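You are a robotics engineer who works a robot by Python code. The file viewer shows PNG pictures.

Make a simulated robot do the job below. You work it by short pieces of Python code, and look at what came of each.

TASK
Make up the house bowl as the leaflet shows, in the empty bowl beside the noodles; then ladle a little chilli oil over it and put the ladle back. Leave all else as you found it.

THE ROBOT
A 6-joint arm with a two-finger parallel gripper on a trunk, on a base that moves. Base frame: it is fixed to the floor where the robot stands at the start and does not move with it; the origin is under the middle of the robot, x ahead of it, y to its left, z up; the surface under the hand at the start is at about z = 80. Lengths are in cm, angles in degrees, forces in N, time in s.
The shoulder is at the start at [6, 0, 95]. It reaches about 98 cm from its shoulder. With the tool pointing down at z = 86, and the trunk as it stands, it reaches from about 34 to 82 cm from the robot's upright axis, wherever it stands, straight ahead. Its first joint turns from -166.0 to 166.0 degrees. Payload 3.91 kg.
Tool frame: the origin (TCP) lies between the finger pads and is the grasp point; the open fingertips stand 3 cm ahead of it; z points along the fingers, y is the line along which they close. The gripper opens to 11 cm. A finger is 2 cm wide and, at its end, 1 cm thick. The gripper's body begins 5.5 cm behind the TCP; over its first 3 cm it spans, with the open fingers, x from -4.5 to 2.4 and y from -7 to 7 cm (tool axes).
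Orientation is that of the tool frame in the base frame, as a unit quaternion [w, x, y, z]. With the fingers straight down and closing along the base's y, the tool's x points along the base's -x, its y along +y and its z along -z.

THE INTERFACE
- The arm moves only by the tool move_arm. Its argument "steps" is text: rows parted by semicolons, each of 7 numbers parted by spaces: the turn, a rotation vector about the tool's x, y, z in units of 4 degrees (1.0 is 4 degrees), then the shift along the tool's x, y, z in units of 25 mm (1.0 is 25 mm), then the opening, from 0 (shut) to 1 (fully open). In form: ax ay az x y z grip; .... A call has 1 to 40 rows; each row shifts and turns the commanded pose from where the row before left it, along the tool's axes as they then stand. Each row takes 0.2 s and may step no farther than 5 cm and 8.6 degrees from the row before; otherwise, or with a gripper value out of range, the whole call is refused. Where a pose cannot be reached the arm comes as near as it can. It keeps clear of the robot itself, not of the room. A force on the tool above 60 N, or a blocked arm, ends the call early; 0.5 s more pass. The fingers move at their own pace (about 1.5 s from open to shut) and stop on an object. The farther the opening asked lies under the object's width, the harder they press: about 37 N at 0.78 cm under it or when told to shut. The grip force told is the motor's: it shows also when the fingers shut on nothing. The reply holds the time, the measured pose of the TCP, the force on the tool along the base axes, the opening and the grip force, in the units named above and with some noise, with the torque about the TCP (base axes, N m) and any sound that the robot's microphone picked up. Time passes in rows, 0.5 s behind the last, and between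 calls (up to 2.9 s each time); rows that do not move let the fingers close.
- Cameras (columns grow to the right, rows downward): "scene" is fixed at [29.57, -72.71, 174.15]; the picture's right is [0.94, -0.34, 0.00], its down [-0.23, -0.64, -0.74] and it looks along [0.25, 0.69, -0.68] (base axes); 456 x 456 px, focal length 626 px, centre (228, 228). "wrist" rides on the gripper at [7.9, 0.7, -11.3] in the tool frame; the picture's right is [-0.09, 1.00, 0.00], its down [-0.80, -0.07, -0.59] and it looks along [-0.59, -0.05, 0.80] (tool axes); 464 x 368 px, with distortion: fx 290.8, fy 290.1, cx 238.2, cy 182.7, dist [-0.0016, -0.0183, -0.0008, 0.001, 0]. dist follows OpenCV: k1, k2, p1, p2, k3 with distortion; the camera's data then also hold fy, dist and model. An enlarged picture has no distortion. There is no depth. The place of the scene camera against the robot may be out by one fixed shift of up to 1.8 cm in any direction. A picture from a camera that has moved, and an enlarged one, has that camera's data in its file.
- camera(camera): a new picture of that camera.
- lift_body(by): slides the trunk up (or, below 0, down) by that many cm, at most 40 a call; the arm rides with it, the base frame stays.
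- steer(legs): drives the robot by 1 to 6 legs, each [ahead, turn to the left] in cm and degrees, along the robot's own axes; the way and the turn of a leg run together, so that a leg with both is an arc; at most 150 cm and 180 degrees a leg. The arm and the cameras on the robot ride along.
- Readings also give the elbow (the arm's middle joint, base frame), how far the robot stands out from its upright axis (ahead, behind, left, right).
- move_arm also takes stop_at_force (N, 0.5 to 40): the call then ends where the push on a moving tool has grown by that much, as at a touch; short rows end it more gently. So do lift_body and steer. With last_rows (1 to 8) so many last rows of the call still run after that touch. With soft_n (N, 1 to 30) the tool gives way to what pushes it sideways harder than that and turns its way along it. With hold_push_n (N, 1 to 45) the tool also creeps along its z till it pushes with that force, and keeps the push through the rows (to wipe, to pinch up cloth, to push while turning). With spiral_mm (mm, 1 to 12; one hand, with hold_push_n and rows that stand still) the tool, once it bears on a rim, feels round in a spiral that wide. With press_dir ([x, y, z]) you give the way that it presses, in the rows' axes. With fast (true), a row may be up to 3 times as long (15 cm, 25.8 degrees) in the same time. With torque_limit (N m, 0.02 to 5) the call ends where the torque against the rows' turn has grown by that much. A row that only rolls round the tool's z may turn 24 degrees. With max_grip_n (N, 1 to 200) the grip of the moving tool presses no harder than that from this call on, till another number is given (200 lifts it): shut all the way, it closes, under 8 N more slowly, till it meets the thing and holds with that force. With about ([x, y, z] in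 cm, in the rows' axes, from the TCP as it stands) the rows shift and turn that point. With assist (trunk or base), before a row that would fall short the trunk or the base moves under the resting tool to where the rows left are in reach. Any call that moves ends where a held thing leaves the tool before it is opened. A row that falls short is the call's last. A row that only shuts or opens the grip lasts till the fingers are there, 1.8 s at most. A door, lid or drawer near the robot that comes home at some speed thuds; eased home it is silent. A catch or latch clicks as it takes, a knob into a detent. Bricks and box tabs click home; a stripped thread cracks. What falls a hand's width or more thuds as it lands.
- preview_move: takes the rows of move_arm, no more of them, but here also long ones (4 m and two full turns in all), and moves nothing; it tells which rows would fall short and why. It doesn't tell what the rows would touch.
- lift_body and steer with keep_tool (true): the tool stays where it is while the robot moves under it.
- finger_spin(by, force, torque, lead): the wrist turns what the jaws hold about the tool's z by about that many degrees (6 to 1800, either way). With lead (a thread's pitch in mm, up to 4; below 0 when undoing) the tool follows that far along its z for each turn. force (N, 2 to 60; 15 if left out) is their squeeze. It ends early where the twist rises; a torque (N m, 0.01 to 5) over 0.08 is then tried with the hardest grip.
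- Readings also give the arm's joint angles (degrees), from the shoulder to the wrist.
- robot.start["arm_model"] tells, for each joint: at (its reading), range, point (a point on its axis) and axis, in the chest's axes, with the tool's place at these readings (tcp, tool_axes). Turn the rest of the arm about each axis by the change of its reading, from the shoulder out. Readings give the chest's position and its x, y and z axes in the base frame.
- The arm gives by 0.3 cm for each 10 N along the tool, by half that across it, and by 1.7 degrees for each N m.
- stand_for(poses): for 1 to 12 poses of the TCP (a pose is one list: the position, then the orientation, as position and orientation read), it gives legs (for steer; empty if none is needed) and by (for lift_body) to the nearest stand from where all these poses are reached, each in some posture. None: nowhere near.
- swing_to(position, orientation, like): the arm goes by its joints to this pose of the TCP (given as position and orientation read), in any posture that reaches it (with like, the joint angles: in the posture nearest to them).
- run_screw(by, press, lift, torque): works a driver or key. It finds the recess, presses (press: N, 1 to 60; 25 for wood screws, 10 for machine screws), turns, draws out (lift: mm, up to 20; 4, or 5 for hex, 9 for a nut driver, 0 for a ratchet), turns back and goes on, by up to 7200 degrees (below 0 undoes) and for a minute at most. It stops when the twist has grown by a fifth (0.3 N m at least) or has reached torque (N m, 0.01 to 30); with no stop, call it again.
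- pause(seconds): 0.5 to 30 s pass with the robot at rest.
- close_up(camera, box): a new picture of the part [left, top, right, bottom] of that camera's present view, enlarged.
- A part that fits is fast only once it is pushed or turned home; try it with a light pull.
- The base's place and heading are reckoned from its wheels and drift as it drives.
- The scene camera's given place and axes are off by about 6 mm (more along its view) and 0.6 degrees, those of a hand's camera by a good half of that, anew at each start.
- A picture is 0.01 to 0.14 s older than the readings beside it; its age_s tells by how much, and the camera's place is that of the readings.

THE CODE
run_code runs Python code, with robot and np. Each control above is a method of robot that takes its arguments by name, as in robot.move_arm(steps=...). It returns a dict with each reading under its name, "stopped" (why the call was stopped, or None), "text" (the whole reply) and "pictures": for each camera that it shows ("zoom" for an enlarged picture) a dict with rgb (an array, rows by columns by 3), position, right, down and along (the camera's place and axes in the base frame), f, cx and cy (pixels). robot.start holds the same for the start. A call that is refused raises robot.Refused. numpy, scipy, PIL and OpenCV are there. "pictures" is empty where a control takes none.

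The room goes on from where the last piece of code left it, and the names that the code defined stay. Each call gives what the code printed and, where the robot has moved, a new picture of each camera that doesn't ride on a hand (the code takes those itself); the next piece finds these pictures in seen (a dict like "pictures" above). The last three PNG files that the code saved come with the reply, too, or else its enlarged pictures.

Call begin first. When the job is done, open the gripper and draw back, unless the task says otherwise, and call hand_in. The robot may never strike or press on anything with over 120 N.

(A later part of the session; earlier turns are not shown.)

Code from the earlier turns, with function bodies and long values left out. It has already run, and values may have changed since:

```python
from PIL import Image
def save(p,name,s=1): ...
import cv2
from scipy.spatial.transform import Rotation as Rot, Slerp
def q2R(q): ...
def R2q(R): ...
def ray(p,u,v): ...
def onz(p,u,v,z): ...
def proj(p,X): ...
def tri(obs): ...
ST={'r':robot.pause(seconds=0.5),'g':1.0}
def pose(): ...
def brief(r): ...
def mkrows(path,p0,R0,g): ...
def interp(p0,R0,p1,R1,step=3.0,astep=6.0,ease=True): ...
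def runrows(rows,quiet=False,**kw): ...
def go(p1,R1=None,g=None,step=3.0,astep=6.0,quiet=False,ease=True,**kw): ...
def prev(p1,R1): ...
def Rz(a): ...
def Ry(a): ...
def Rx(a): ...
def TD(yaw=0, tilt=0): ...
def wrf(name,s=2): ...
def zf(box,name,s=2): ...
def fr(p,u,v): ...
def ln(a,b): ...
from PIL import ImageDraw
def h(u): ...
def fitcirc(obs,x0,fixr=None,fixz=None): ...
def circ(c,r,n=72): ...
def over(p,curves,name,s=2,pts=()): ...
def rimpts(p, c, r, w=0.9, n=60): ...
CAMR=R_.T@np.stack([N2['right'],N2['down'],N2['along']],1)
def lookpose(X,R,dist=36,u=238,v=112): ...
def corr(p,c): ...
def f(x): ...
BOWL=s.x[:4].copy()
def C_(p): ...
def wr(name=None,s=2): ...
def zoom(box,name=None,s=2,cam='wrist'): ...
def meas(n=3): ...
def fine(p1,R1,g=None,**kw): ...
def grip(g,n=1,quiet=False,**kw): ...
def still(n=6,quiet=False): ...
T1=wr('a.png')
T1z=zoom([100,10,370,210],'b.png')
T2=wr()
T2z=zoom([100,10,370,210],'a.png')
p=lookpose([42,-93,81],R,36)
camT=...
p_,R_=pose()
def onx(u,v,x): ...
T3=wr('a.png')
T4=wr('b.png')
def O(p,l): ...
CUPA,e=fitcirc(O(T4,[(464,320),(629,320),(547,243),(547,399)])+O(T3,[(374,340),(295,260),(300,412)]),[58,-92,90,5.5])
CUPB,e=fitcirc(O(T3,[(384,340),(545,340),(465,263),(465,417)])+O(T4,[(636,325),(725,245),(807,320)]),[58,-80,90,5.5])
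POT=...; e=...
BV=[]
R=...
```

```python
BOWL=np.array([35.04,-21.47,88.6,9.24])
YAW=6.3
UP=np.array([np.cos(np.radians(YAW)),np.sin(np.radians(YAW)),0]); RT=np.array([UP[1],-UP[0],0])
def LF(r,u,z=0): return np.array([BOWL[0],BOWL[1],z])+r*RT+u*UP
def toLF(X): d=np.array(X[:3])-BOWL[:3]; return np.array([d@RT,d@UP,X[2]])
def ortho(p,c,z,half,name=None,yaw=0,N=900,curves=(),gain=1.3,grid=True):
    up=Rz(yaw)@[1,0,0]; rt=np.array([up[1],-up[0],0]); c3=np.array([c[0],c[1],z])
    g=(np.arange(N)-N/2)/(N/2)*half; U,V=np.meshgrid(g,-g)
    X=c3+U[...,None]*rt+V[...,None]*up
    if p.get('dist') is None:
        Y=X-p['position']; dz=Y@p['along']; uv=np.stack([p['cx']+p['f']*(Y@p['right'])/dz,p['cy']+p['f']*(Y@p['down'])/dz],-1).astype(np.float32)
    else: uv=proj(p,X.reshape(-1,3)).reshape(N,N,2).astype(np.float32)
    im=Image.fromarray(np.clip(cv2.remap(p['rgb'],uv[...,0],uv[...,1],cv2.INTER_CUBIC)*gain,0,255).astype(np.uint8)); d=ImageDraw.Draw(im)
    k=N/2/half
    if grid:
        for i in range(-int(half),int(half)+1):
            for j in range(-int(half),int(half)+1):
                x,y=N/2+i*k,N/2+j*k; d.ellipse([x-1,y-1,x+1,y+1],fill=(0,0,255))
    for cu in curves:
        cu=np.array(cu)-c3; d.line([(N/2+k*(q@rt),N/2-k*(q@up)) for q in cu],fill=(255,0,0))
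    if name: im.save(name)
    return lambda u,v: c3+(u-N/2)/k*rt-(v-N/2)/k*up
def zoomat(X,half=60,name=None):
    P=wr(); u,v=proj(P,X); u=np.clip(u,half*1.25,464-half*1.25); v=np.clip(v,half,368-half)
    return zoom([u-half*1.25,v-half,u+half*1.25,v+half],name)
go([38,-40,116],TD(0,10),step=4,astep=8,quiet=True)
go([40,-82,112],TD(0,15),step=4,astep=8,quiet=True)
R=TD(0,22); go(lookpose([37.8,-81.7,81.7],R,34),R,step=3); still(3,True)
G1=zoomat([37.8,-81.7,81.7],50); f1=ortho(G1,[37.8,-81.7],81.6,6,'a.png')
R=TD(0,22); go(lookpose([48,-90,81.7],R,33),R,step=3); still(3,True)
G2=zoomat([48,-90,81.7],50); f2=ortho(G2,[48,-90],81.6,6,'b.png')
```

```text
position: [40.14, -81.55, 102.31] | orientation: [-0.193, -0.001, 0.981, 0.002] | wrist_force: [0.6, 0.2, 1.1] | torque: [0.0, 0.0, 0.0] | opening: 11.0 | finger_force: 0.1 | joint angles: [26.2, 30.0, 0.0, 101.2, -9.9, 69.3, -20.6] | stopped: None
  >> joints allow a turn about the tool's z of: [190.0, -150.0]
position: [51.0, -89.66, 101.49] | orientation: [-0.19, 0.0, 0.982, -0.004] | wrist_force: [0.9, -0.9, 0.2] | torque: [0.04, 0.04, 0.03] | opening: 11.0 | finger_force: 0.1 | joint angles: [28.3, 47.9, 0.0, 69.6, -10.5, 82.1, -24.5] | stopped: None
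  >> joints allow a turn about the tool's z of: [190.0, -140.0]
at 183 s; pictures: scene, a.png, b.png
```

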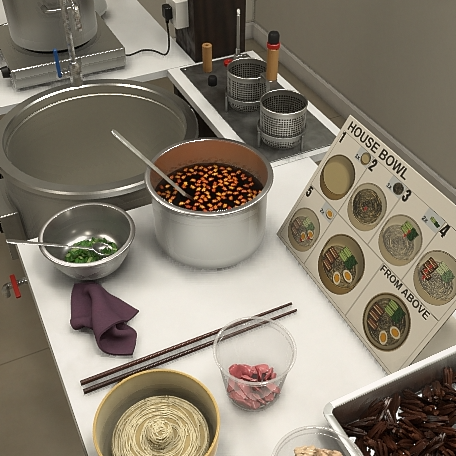

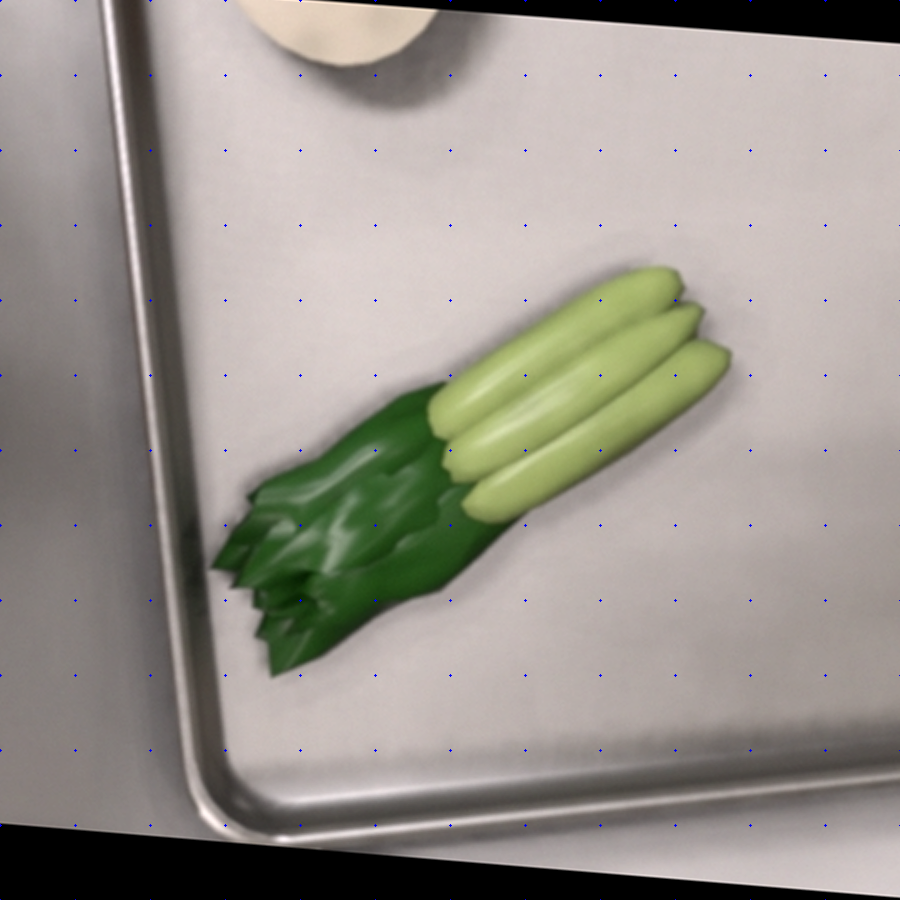

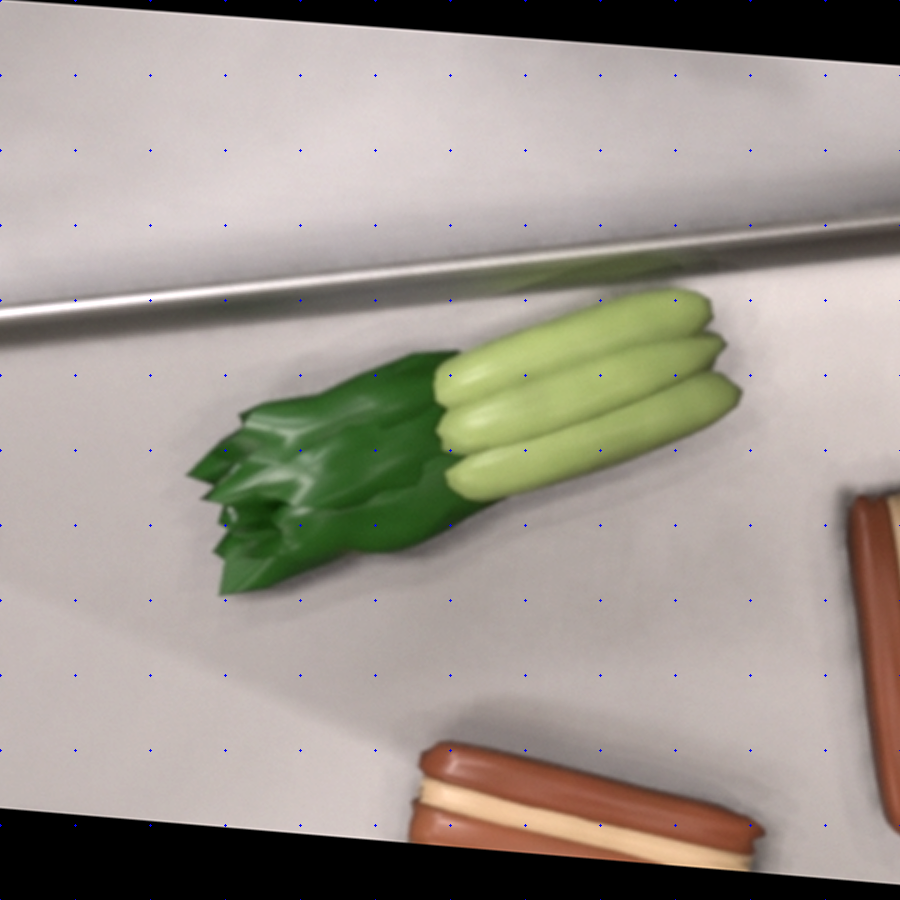

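```python
def goy(p1,yaw1,tilt1,g=None,step=4,astep=8,quiet=True,yaw0=None,**kw):
    # move with explicit yaw interpolation (no shortest-way ambiguity)
    p0,R0=pose()
    if g is not None: ST['g']=g
    yv=R0[:,1]; y0=np.degrees(np.arctan2(-yv[0],yv[1]))
    j=ST['r']['joint angles']; est=-(j[6]+j[0])+ST['r']['robot x, y, heading'][2]
    y0+=360*np.round((est-y0)/360)
    t0=np.degrees(np.arcsin(np.clip(R0[2,0],-1,1)))
    p1=np.array(p1,float)
    n=int(max(1,np.ceil(np.linalg.norm(p1-p0)/step),np.ceil(np.hypot(yaw1-y0,tilt1-t0)/astep)))
    if n>=3:
        w=np.ones(n+2); w[0]=w[-1]=0.3; w[1]=w[-2]=0.7; ts=np.cumsum(w)/w.sum()
    else: ts=np.arange(1,n+1)/n
    path=[(p0+(p1-p0)*t,TD(y0+(yaw1-y0)*t,t0+(tilt1-t0)*t)) for t in ts]
    r=runrows(mkrows(path,p0,R0,ST['g']),quiet,**kw)
    if 'out of reach' in r['text']: brief(r)
    return r
def settle(p1,R1,tol=0.1,n=3):
    for i in range(n):
        still(2,True); p,R=pose()
        e=np.linalg.norm(p-p1); a=np.degrees(Rot.from_matrix(R.T@R1).magnitude())
        if e<tol and a<0.6: break
        go(p1,R1,quiet=True)
    return pose()[0]-p1
g1c=f1(474,458); g2c=f2(465,435); print(g1c,g2c)
goy([42,-86.5,100],100,0,g=0.05)
go([42,-86.5,85.2],TD(100,0),step=2)
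still(3,True)
r=go([42,-86.5,82.6],TD(100,0),step=0.12,ease=False,stop_at_force=2.5)
still(6)
P=wr('a.png')
go(pose()[0]+[0,0,6],TD(100,0),step=1.5)
```

```text
[ 37.69 -82.02  81.6 ] [ 48.2 -90.2  81.6]
position: [41.9, -86.52, 85.12] | orientation: [0.0, 0.766, -0.643, -0.001] | wrist_force: [1.1, 0.2, -0.5] | torque: [0.03, 0.02, -0.01] | opening: 0.99 | finger_force: 0.0 | joint angles: [34.1, 43.3, 0.0, 108.6, 0.2, 28.2, -133.8] | stopped: None
  >> joints allow a turn about the tool's z of: [300.0, -40.0]
position: [41.95, -86.66, 83.29] | orientation: [0.0, 0.766, -0.643, -0.001] | wrist_force: [0.5, -0.2, 0.4] | torque: [0.02, -0.01, 0.03] | opening: 0.68 | finger_force: 0.0 | joint angles: [34.2, 45.6, 0.0, 108.1, 0.2, 26.5, -133.9] | stopped: stopped in row 16: the force on the tool changed by as much as was asked; the commanded pose now lies on the row's line, as far along as the tool got
  >> joints allow a turn about the tool's z of: [300.0, -40.0]
  >> stopped in row 16: the force on the tool changed by as much as was asked; the commanded pose now lies on the row's line, as far along as the tool got
position: [41.95, -86.66, 83.29] | orientation: [0.0, 0.766, -0.643, -0.001] | wrist_force: [-0.7, -0.5, 0.6] | mean force: [0.11, 0.21, 0.63] | torque: [-0.02, 0.0, -0.02] | opening: 0.68 | finger_force: 0.2 | joint angles: [34.2, 45.6, 0.0, 108.1, 0.2, 26.5, -133.9] | stopped: None
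  >> joints allow a turn about the tool's z of: [300.0, -40.0]
position: [41.86, -86.27, 89.36] | orientation: [0.0, 0.766, -0.643, -0.001] | wrist_force: [-0.1, 0.3, 0.1] | torque: [0.02, -0.01, -0.01] | opening: 0.68 | finger_force: 0.0 | joint angles: [34.0, 38.3, 0.0, 109.2, 0.1, 32.7, -133.6] | stopped: None
  >> joints allow a turn about the tool's z of: [300.0, -40.0]
at 197 s; pictures: scene, a.png
```

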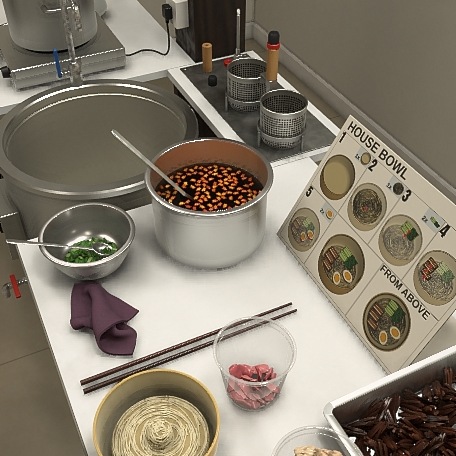

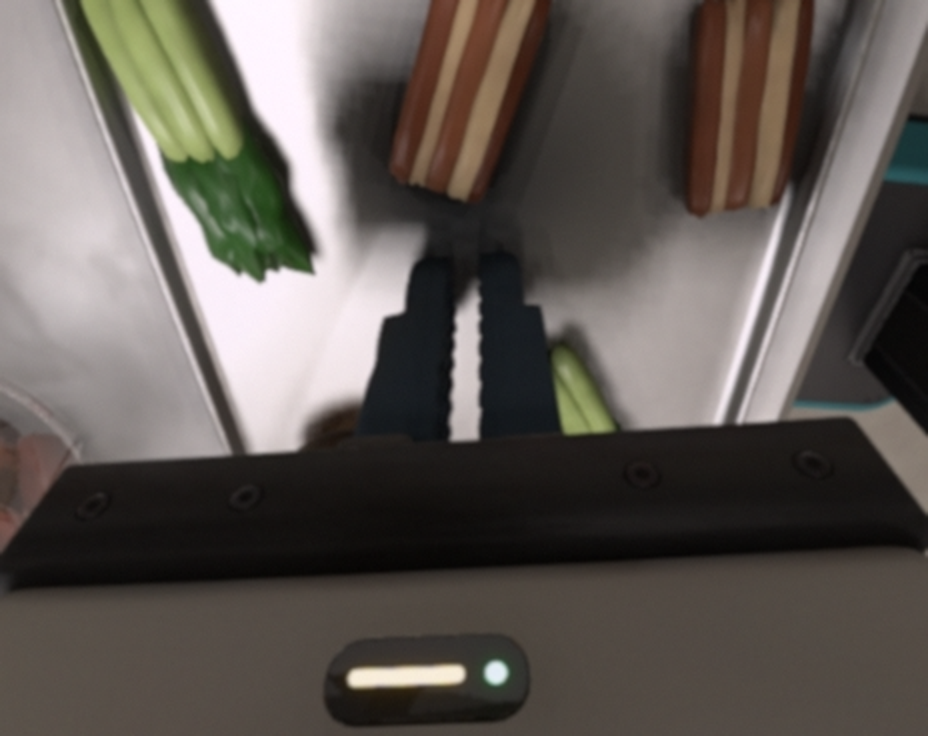

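```python
FLOOR=80.29
def tcp(tip,R): return np.array(tip,float)-3.0*R[:,2]
def tip(): p,R=pose(); return p+3.0*R[:,2]
R=TD(122.5,-10)
goy(tcp([g1c[0],g1c[1],86],R),122.5,-10,g=0.36,step=2,astep=5)
still(4)
go(tcp([g1c[0],g1c[1],83],R),R,step=1,stop_at_force=4)
print(settle(tcp([g1c[0],g1c[1],83],R),R))
P=wr(); over(P,[],'a.png',pts=[g1c,tip()])
```

```text
position: [37.98, -82.66, 89.13] | orientation: [-0.04, 0.872, -0.482, -0.072] | wrist_force: [-0.5, 0.6, 0.0] | mean force: [-0.06, -0.22, -0.23] | torque: [-0.03, -0.04, 0.02] | opening: 4.0 | finger_force: 0.1 | joint angles: [34.6, 37.0, 0.0, 113.5, 6.2, 38.3, -161.4] | stopped: None
  >> joints allow a turn about the tool's z of: [330.0, -10.0]
position: [38.09, -82.39, 85.81] | orientation: [-0.044, 0.874, -0.478, -0.077] | wrist_force: [-0.7, 1.1, 0.4] | torque: [-0.02, -0.01, 0.05] | opening: 4.0 | finger_force: 0.1 | joint angles: [34.5, 41.1, 0.0, 112.9, 7.1, 35.5, -162.8] | stopped: None
  >> joints allow a turn about the tool's z of: [330.0, -10.0]
[-0.04 -0.08 -0.  ]
at 203 s; pictures: scene, a.png
```

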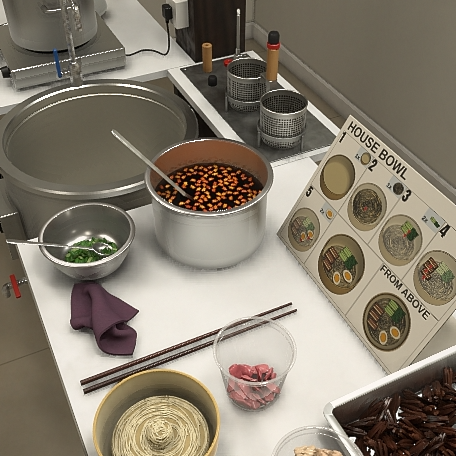

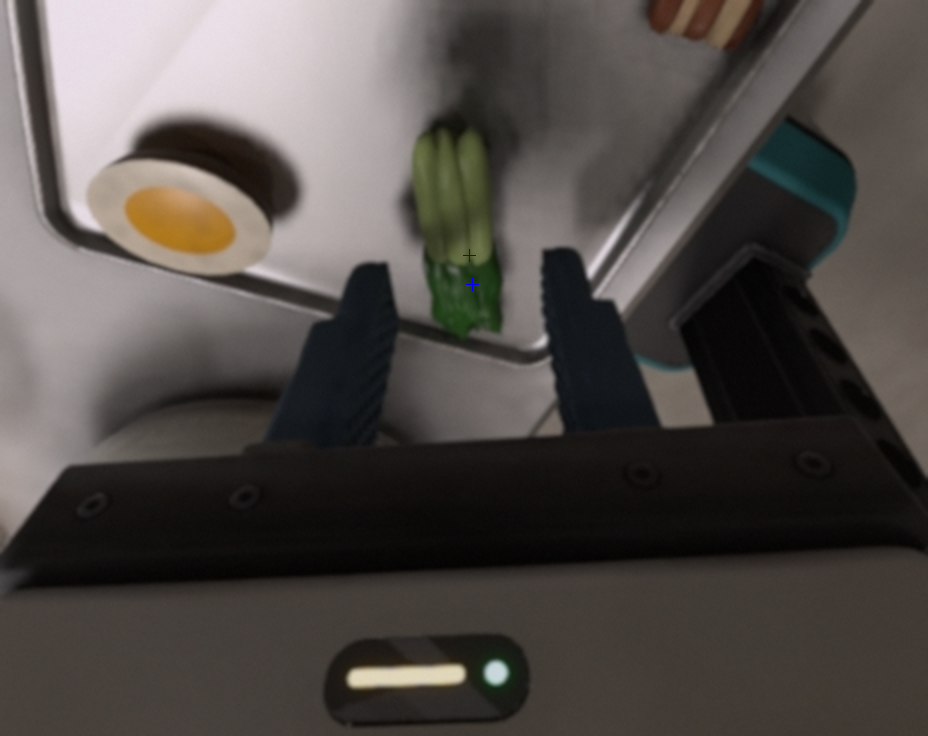

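```python
R=TD(122.5,-10); c=np.array([g1c[0],g1c[1],80.7])-0.25*R[:,1]
go(tcp(c,R),R,step=0.4,stop_at_force=3)
print(settle(tcp(c,R),R,tol=0.15))
P=wr('a.png')
grip(0,1,max_grip_n=5); still(5)
print('tip',tip()); P=wr('b.png')
go(pose()[0]+[0.3,-0.5,4],R,step=1)
still(6); P=wr('c.png')
```

```text
position: [38.1, -82.35, 83.77] | orientation: [-0.039, 0.874, -0.477, -0.078] | wrist_force: [-0.4, 0.0, 0.2] | torque: [0.03, -0.02, 0.02] | opening: 4.0 | finger_force: 0.1 | joint angles: [34.1, 43.7, 0.0, 112.6, 6.7, 33.2, -162.2] | stopped: None
  >> joints allow a turn about the tool's z of: [330.0, -10.0]
[-0.06 -0.03  0.09]
position: [38.08, -82.35, 83.72] | orientation: [-0.039, 0.872, -0.482, -0.077] | wrist_force: [0.5, 0.1, 0.9] | mean force: [0.06, -0.08, 0.13] | torque: [-0.02, 0.01, -0.02] | opening: 2.21 | finger_force: 4.3 | joint angles: [34.1, 43.8, 0.0, 112.6, 6.8, 33.1, -161.8] | stopped: None
  >> joints allow a turn about the tool's z of: [330.0, -10.0]
position: [38.08, -82.35, 83.72] | orientation: [-0.039, 0.872, -0.482, -0.077] | wrist_force: [0.0, -0.3, 0.9] | mean force: [-0.08, 0.14, 0.09] | torque: [-0.02, 0.03, -0.01] | opening: 2.21 | finger_force: 4.7 | joint angles: [34.1, 43.8, 0.0, 112.5, 6.8, 33.1, -161.8] | stopped: None
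  >> joints allow a turn about the tool's z of: [330.0, -10.0]
tip [ 37.79 -81.92  80.76]
position: [38.46, -82.97, 87.9] | orientation: [-0.042, 0.874, -0.478, -0.078] | wrist_force: [-0.3, 0.5, -1.3] | torque: [-0.02, -0.01, -0.01] | opening: 2.21 | finger_force: 4.4 | joint angles: [34.6, 39.2, 0.0, 111.9, 6.5, 38.4, -162.2] | stopped: None
  >> joints allow a turn about the tool's z of: [330.0, -10.0]
position: [38.44, -82.97, 87.89] | orientation: [-0.042, 0.874, -0.478, -0.078] | wrist_force: [-0.4, 0.1, -0.7] | mean force: [-0.27, 0.06, -0.41] | torque: [-0.05, 0.02, 0.01] | opening: 2.21 | finger_force: 4.3 | joint angles: [34.6, 39.2, 0.0, 112.0, 6.5, 38.4, -162.2] | stopped: None
  >> joints allow a turn about the tool's z of: [330.0, -10.0]
at 212 s; pictures: scene, a.png, b.png, c.png
```

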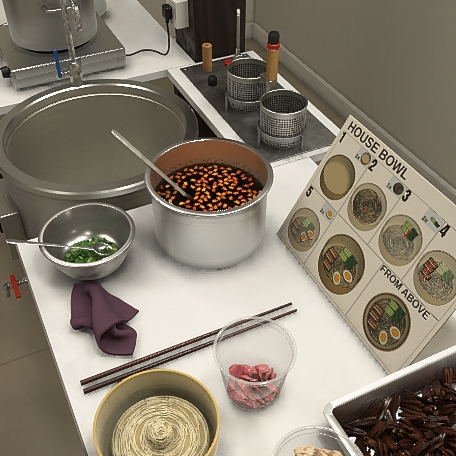

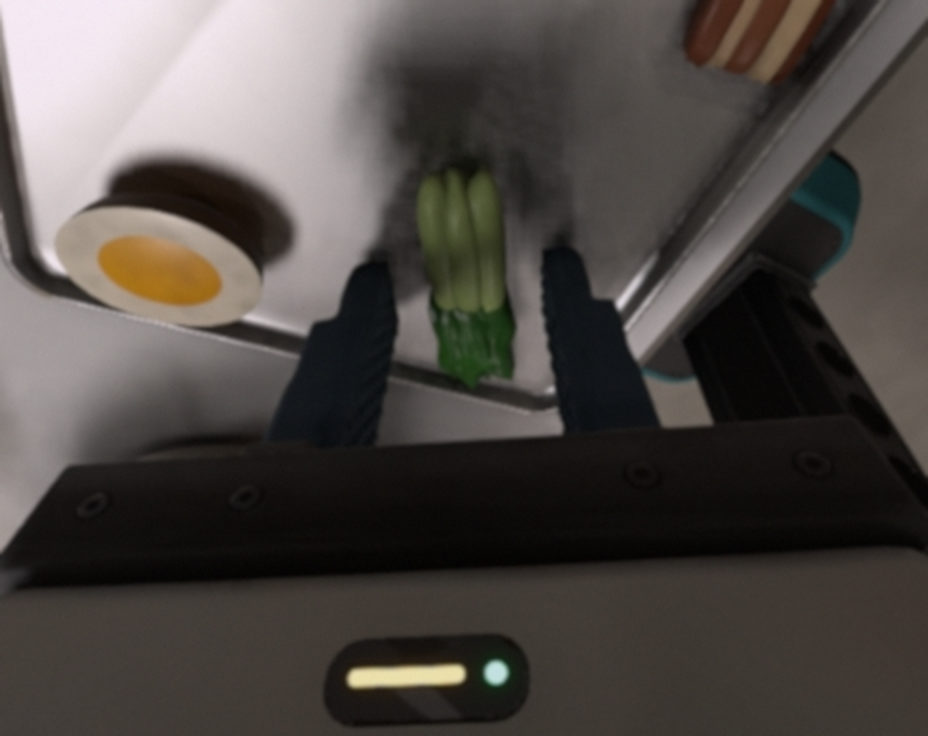

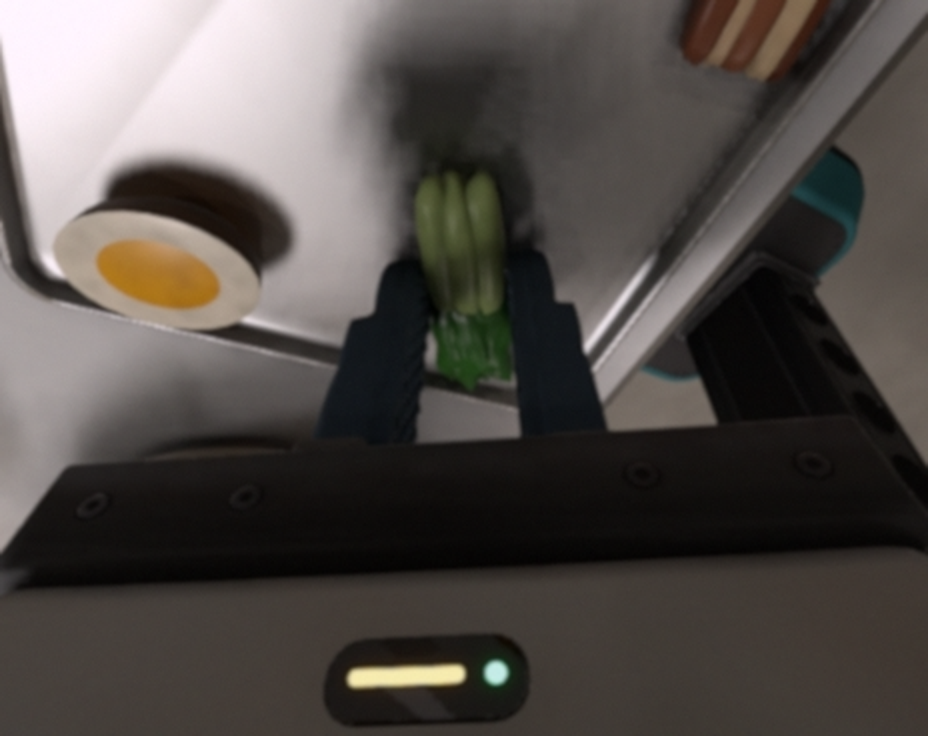

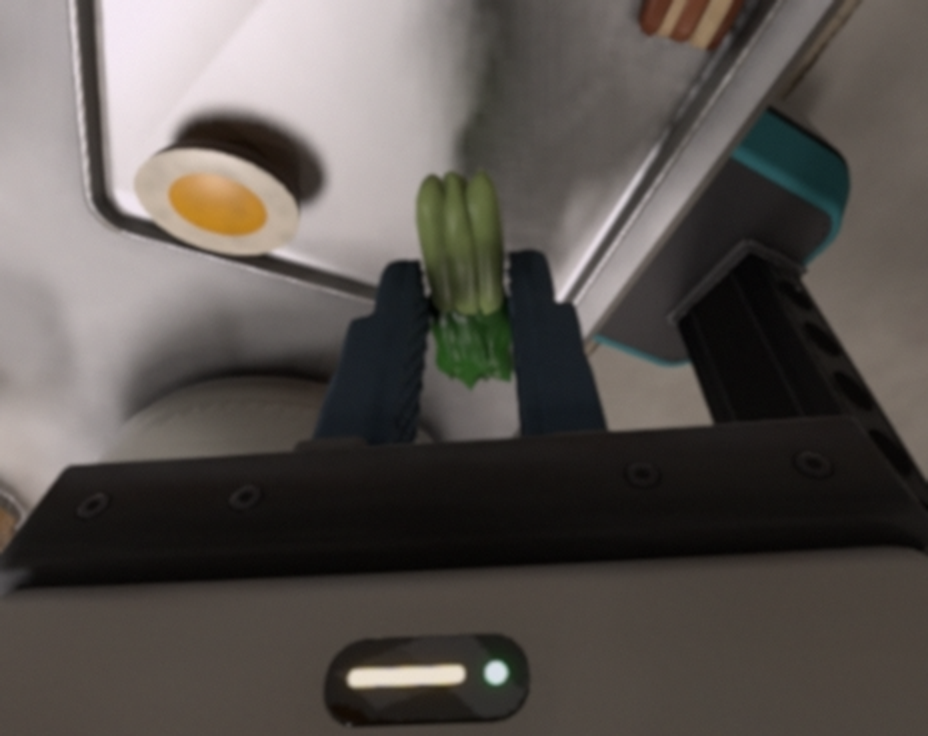

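```python
def rect(r,u,L,W,a,z):
    c,s=np.cos(np.radians(a)),np.sin(np.radians(a))
    return np.array([LF(r+c*x-s*y,u+s*x+c*y,z) for x,y in [(-L/2,-W/2),(L/2,-W/2),(L/2,W/2),(-L/2,W/2),(-L/2,-W/2)]])
def ell(r,u,L,W,a,z):
    c,s=np.cos(np.radians(a)),np.sin(np.radians(a)); t=np.linspace(0,2*np.pi,40)
    return np.array([LF(r+c*x-s*y,u+s*x+c*y,z) for x,y in zip(L/2*np.cos(t),W/2*np.sin(t))])
NT=84.4
def layout(z=None):
    zz=lambda d: NT+d if z is None else z
    return [rect(0.2,5.94,7.3,2.2,0,zz(1)),rect(0.2,3.5,7.3,2.2,0,zz(1)),rect(-4.76,0.87,4.6,2.4,0,zz(1)),rect(-4.7,-1.74,4.6,2.4,0,zz(1)),rect(-3.39,-4.28,4.6,2.4,0,zz(1)),ell(4.9,0,4.7,3.4,0,zz(2.2)),ell(2.69,-4.4,4.7,3.4,-55,zz(2.2))]
def bowlfit(P,w=1.0):
    o=rimpts(P,BOWL[:3],BOWL[3],w=w,n=120); x,e=fitcirc(o,BOWL,fixz=BOWL[2],fixr=BOWL[3]); 
    d=np.array([x[0]-BOWL[0],x[1]-BOWL[1],0]); print('rim pts',len(o),'offset',d,'err',round(e,3)); return d
go(pose()[0]+[0.5,-1,19],R,step=2.5,quiet=True)
goy([42,-50,108],20,-10,astep=7)
R=TD(-83.7,-10); tg=LF(0.2,5.8,0)
goy(tcp(tg+[0,0,101],R),-83.7,-10,astep=7)
go(tcp(tg+[0,0,91],R),R,step=2); print(settle(tcp(tg+[0,0,91],R),R))
P=wr(); d=bowlfit(P); over(P,[circ(BOWL[:3],BOWL[3])]+layout()[:1],'a.png')
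```

```text
position: [40.72, -20.5, 93.74] | orientation: [0.062, 0.664, 0.743, -0.056] | wrist_force: [0.2, 0.9, -0.5] | torque: [0.0, -0.02, 0.03] | opening: 2.21 | finger_force: 4.6 | joint angles: [-44.8, 41.5, 0.0, 93.6, -9.6, 51.4, 135.3] | stopped: None
  >> joints allow a turn about the tool's z of: [30.0, -300.0]
[-0.16 -0.09 -0.05]
rim pts 52 offset [-0.05  0.13  0.  ] err 0.053
at 227 s; pictures: scene, a.png
```

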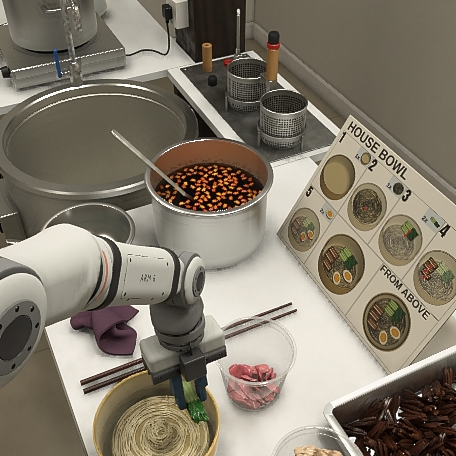

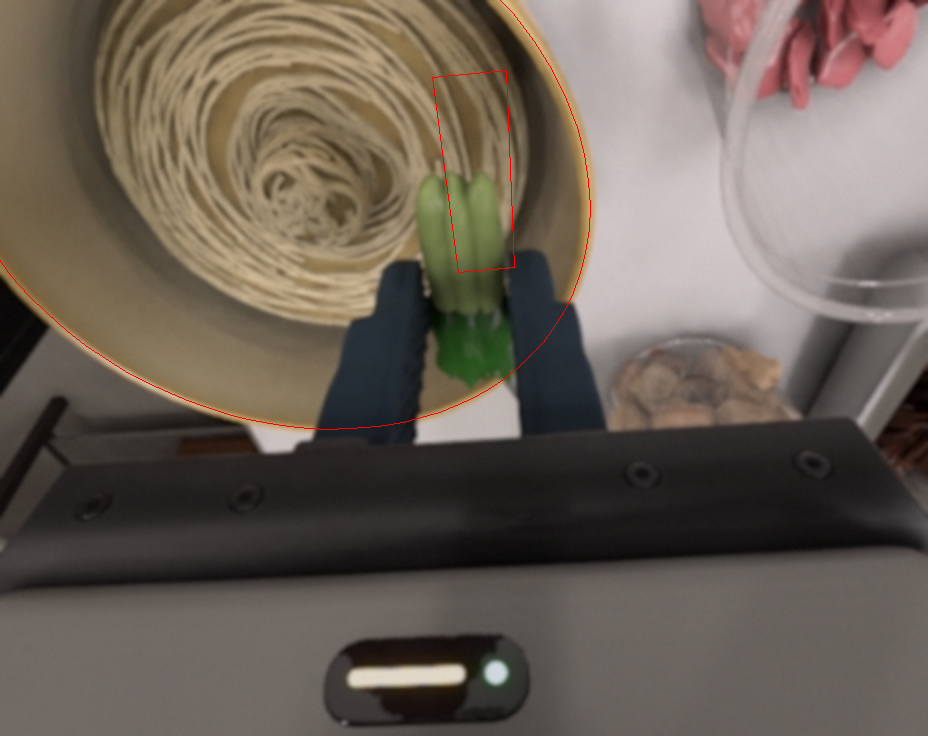

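```python
def lower(tg,R,z0,z1,f=2.0):
    go(tcp([tg[0],tg[1],z0],R),R,step=0.8,quiet=True,stop_at_force=4)
    e=settle(tcp([tg[0],tg[1],z0],R),R,tol=0.12); print('settled',e)
    r=go(tcp([tg[0],tg[1],z1],R),R,step=0.12,ease=False,stop_at_force=f,quiet=True)
    still(6); print('tip',tip(),'LF',toLF(tip()))
lower(tg+d*0.5,R,86.2,84.6)
P=wr(); over(P,[circ(BOWL[:3],BOWL[3])]+layout()[:1],'a.png')
```

```text
settled [-0.1  -0.01  0.04]
position: [40.83, -20.58, 87.81] | orientation: [0.066, 0.663, 0.744, -0.058] | wrist_force: [0.0, -0.5, 0.5] | torque: [-0.01, -0.04, 0.02] | opening: 2.21 | finger_force: 3.8 | joint angles: [-44.8, 47.4, 0.0, 93.5, -10.8, 45.9, 136.9] | stopped: stopped in row 13: the force on the tool changed by as much as was asked; the commanded pose now lies on the row's line, as far along as the tool got
  >> joints allow a turn about the tool's z of: [30.0, -310.0]
  >> stopped in row 13: the force on the tool changed by as much as was asked; the commanded pose now lies on the row's line, as far along as the tool got
position: [40.83, -20.58, 87.81] | orientation: [0.066, 0.663, 0.744, -0.058] | wrist_force: [-1.0, 0.1, -0.1] | mean force: [-0.33, -0.16, 0.93] | torque: [-0.01, 0.0, -0.01] | opening: 2.21 | finger_force: 4.7 | joint angles: [-44.8, 47.4, 0.0, 93.5, -10.8, 45.9, 136.9] | stopped: None
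  >> joints allow a turn about the tool's z of: [30.0, -310.0]
tip [ 40.89 -21.1   84.86] LF [ 0.28  5.86 84.86]
at 237 s; pictures: scene, a.png
```

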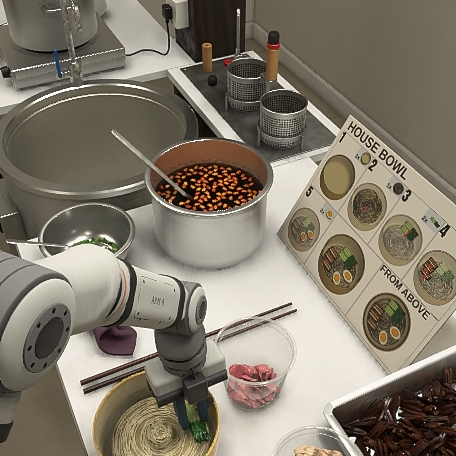

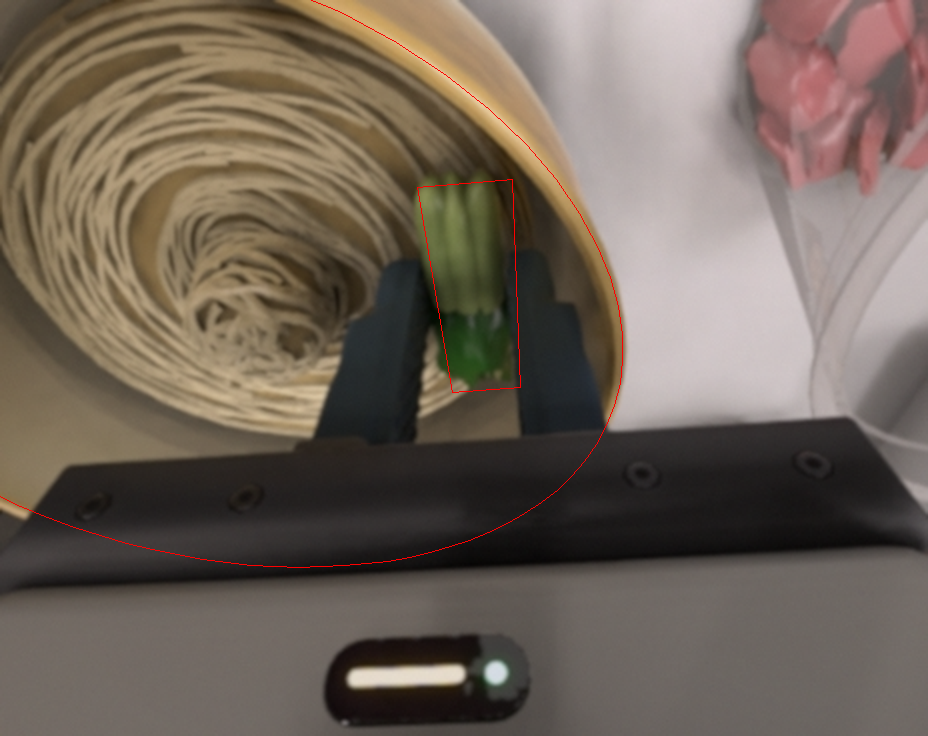

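```python
def release(extra=0.6,up=8):
    o=ST['r']['opening']; grip((o+extra)/11,1,True); still(4)
    p,R=pose(); go(p+[0,0,2],R,step=0.5,quiet=True,ease=False); go(p+[0,0,up],R,step=2,quiet=True)
def bowlview(name='a.png',yaw=6,g=None):
    p,R=pose(); go([p[0],p[1],max(p[2],104)],R,quiet=True)
    R=TD(yaw,22); goy(lookpose(BOWL[:3],R,33),yaw,22,g=g); still(3,True)
    P=zoom([120,0,356,200]); d=bowlfit(P)
    f=ortho(P,BOWL[:2]+d[:2],85.5,10,name,yaw=YAW,curves=[c+d for c in layout()],gain=1.2); return P,d,f
release(0.55)
P,d,f=bowlview(g=0.9)
```

```text
position: [40.68, -20.4, 87.76] | orientation: [0.066, 0.663, 0.744, -0.058] | wrist_force: [-0.4, -0.1, 0.4] | mean force: [-0.26, -0.01, 0.0] | torque: [0.02, 0.02, -0.02] | opening: 2.72 | finger_force: 0.2 | joint angles: [-44.9, 47.4, 0.0, 93.6, -10.8, 45.8, 136.9] | stopped: None
  >> joints allow a turn about the tool's z of: [30.0, -310.0]
rim pts 120 offset [-0.    0.04  0.  ] err 0.013
at 246 s; pictures: scene, a.png
```

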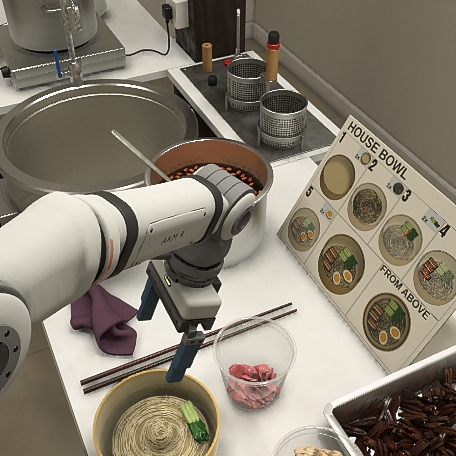

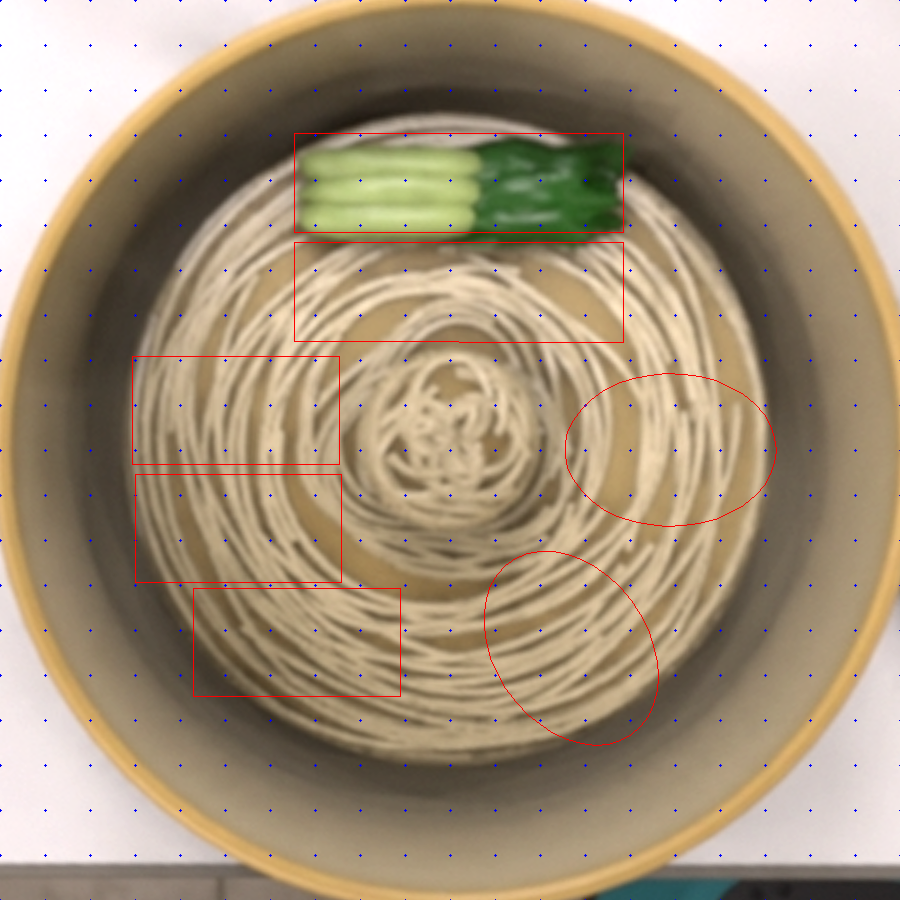

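```python
goy([40,-55,110],12,0)
R=TD(17.5,-10); xh=Rz(17.5)@[-1,0,0]; c=np.array([g2c[0],g2c[1],0])+0.3*xh
goy(tcp(c+[0,0,102],R),17.5,-10,g=0.8)
go(tcp(c+[0,0,86],R),R,step=2,quiet=True)
go(tcp(c+[0,0,83],R),R,step=1,stop_at_force=4)
print(settle(tcp(c+[0,0,83],R),R))
P=wr(); over(P,[],'a.png',pts=[g2c,tip()])
def fingers(o=None):
    p,R=pose(); o=ST['r']['opening'] if o is None else o; t=p+3*R[:,2]
    return [np.array([t+R[:,0]*a+R[:,1]*sg*(o/2+b) for a,b in [(-1,0),(1,0),(1,.95),(-1,.95),(-1,0)]]) for sg in (1,-1)]
f=ortho(P,g2c,81.3,7,'b.png',curves=fingers(),gain=1.6)
```

```text
position: [47.4, -90.45, 86.07] | orientation: [0.087, -0.151, 0.985, 0.012] | wrist_force: [-0.3, 0.2, 0.1] | torque: [-0.02, 0.02, 0.02] | opening: 8.77 | finger_force: 0.0 | joint angles: [37.2, 46.6, 0.0, 99.3, 16.7, 29.2, -68.5] | stopped: None
  >> joints allow a turn about the tool's z of: [240.0, -100.0]
[ 0.06 -0.04  0.05]
at 258 s; pictures: scene, a.png, b.png
```

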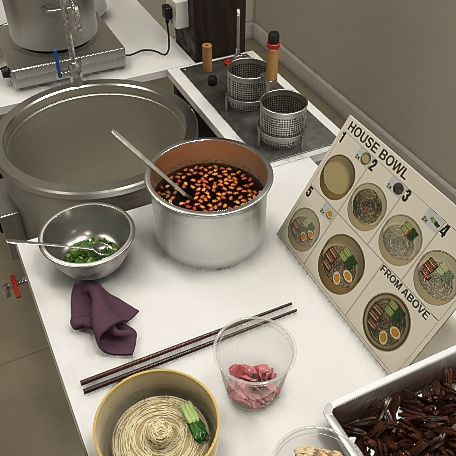

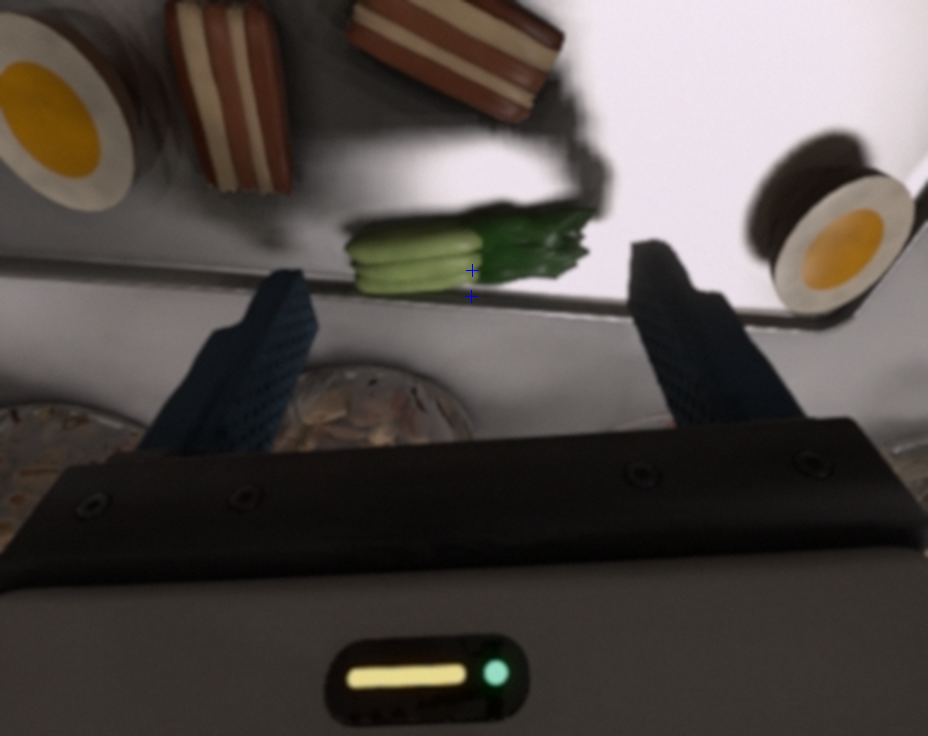

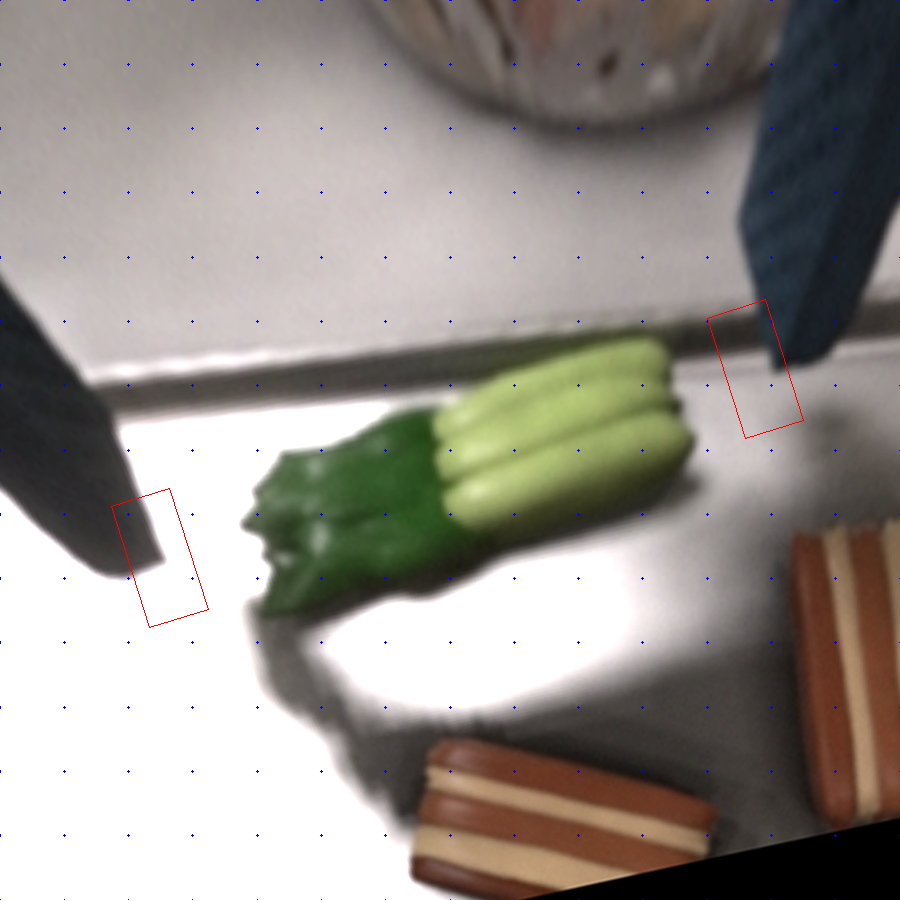

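```python
c2=c+0.3*xh-0.1*R[:,1]
go(tcp(c2+[0,0,82.5],R),R,quiet=True)
go(tcp(c2+[0,0,80.65],R),R,step=0.3,stop_at_force=3)
print(settle(tcp(c2+[0,0,80.65],R),R,tol=0.15))
P=wr('a.png')
grip(0,1,max_grip_n=4); still(5)
print('tip',tip()); P=wr('b.png')
```

```text
position: [47.11, -90.85, 83.69] | orientation: [0.084, -0.149, 0.985, 0.014] | wrist_force: [0.5, -0.2, 0.2] | torque: [0.0, 0.01, -0.02] | opening: 8.77 | finger_force: 0.1 | joint angles: [37.6, 49.2, 0.0, 98.8, 17.5, 27.5, -69.5] | stopped: None
  >> joints allow a turn about the tool's z of: [240.0, -100.0]
[ 0.03 -0.02  0.15]
position: [47.16, -90.58, 83.55] | orientation: [0.087, -0.15, 0.985, 0.011] | wrist_force: [-0.2, 1.6, 0.5] | mean force: [0.26, 0.07, 0.17] | torque: [0.0, 0.0, 0.0] | opening: 6.96 | finger_force: 4.4 | joint angles: [37.4, 49.1, 0.0, 99.4, 18.2, 26.6, -70.1] | stopped: None
  >> joints allow a turn about the tool's z of: [240.0, -100.0]
position: [47.16, -90.58, 83.55] | orientation: [0.087, -0.15, 0.985, 0.011] | wrist_force: [-0.1, 0.2, 1.4] | mean force: [-0.22, -0.28, 0.87] | torque: [-0.01, -0.03, 0.01] | opening: 6.96 | finger_force: 3.8 | joint angles: [37.4, 49.1, 0.0, 99.4, 18.2, 26.6, -70.1] | stopped: None
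  >> joints allow a turn about the tool's z of: [240.0, -100.0]
tip [ 47.66 -90.44  80.6 ]
at 265 s; pictures: scene, a.png, b.png
```

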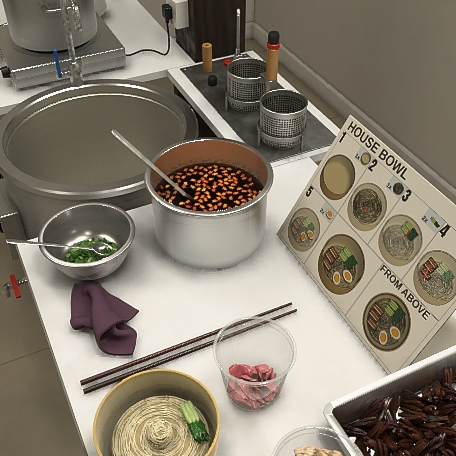

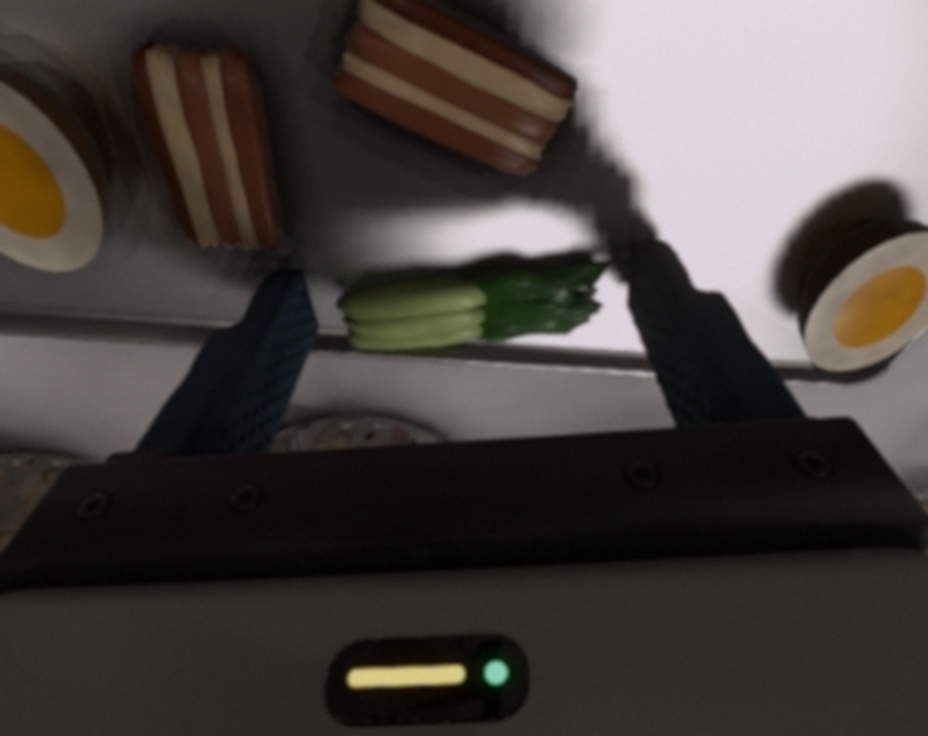

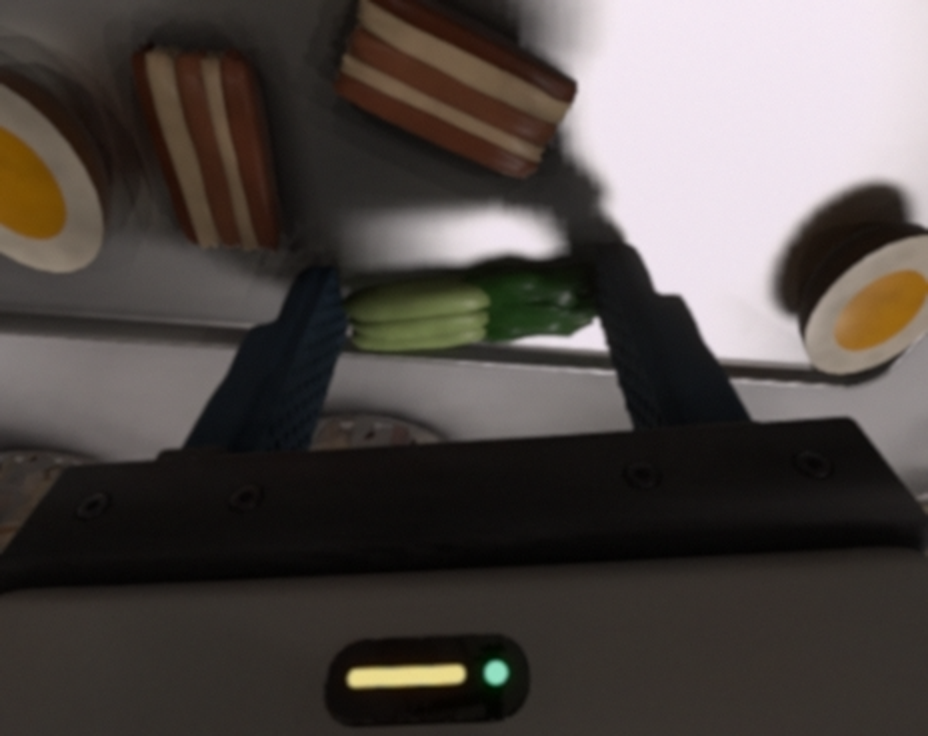

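```python
t0=tip(); f=ortho(P,t0,81.1,5,'a.png',yaw=17.5,curves=fingers(),gain=1.8)
go(pose()[0]+[-0.4,0,4],R,step=0.8,quiet=True); still(3); P=wr('b.png')
```

```text
position: [47.01, -90.63, 87.49] | orientation: [0.083, -0.154, 0.985, 0.014] | wrist_force: [-0.2, -0.4, 0.1] | mean force: [0.36, 0.17, -0.04] | torque: [0.06, -0.02, 0.01] | opening: 6.96 | finger_force: 4.1 | joint angles: [37.5, 44.6, 0.0, 100.1, 15.7, 30.7, -67.9] | stopped: None
  >> joints allow a turn about the tool's z of: [240.0, -100.0]
at 267 s; pictures: scene, a.png, b.png
```

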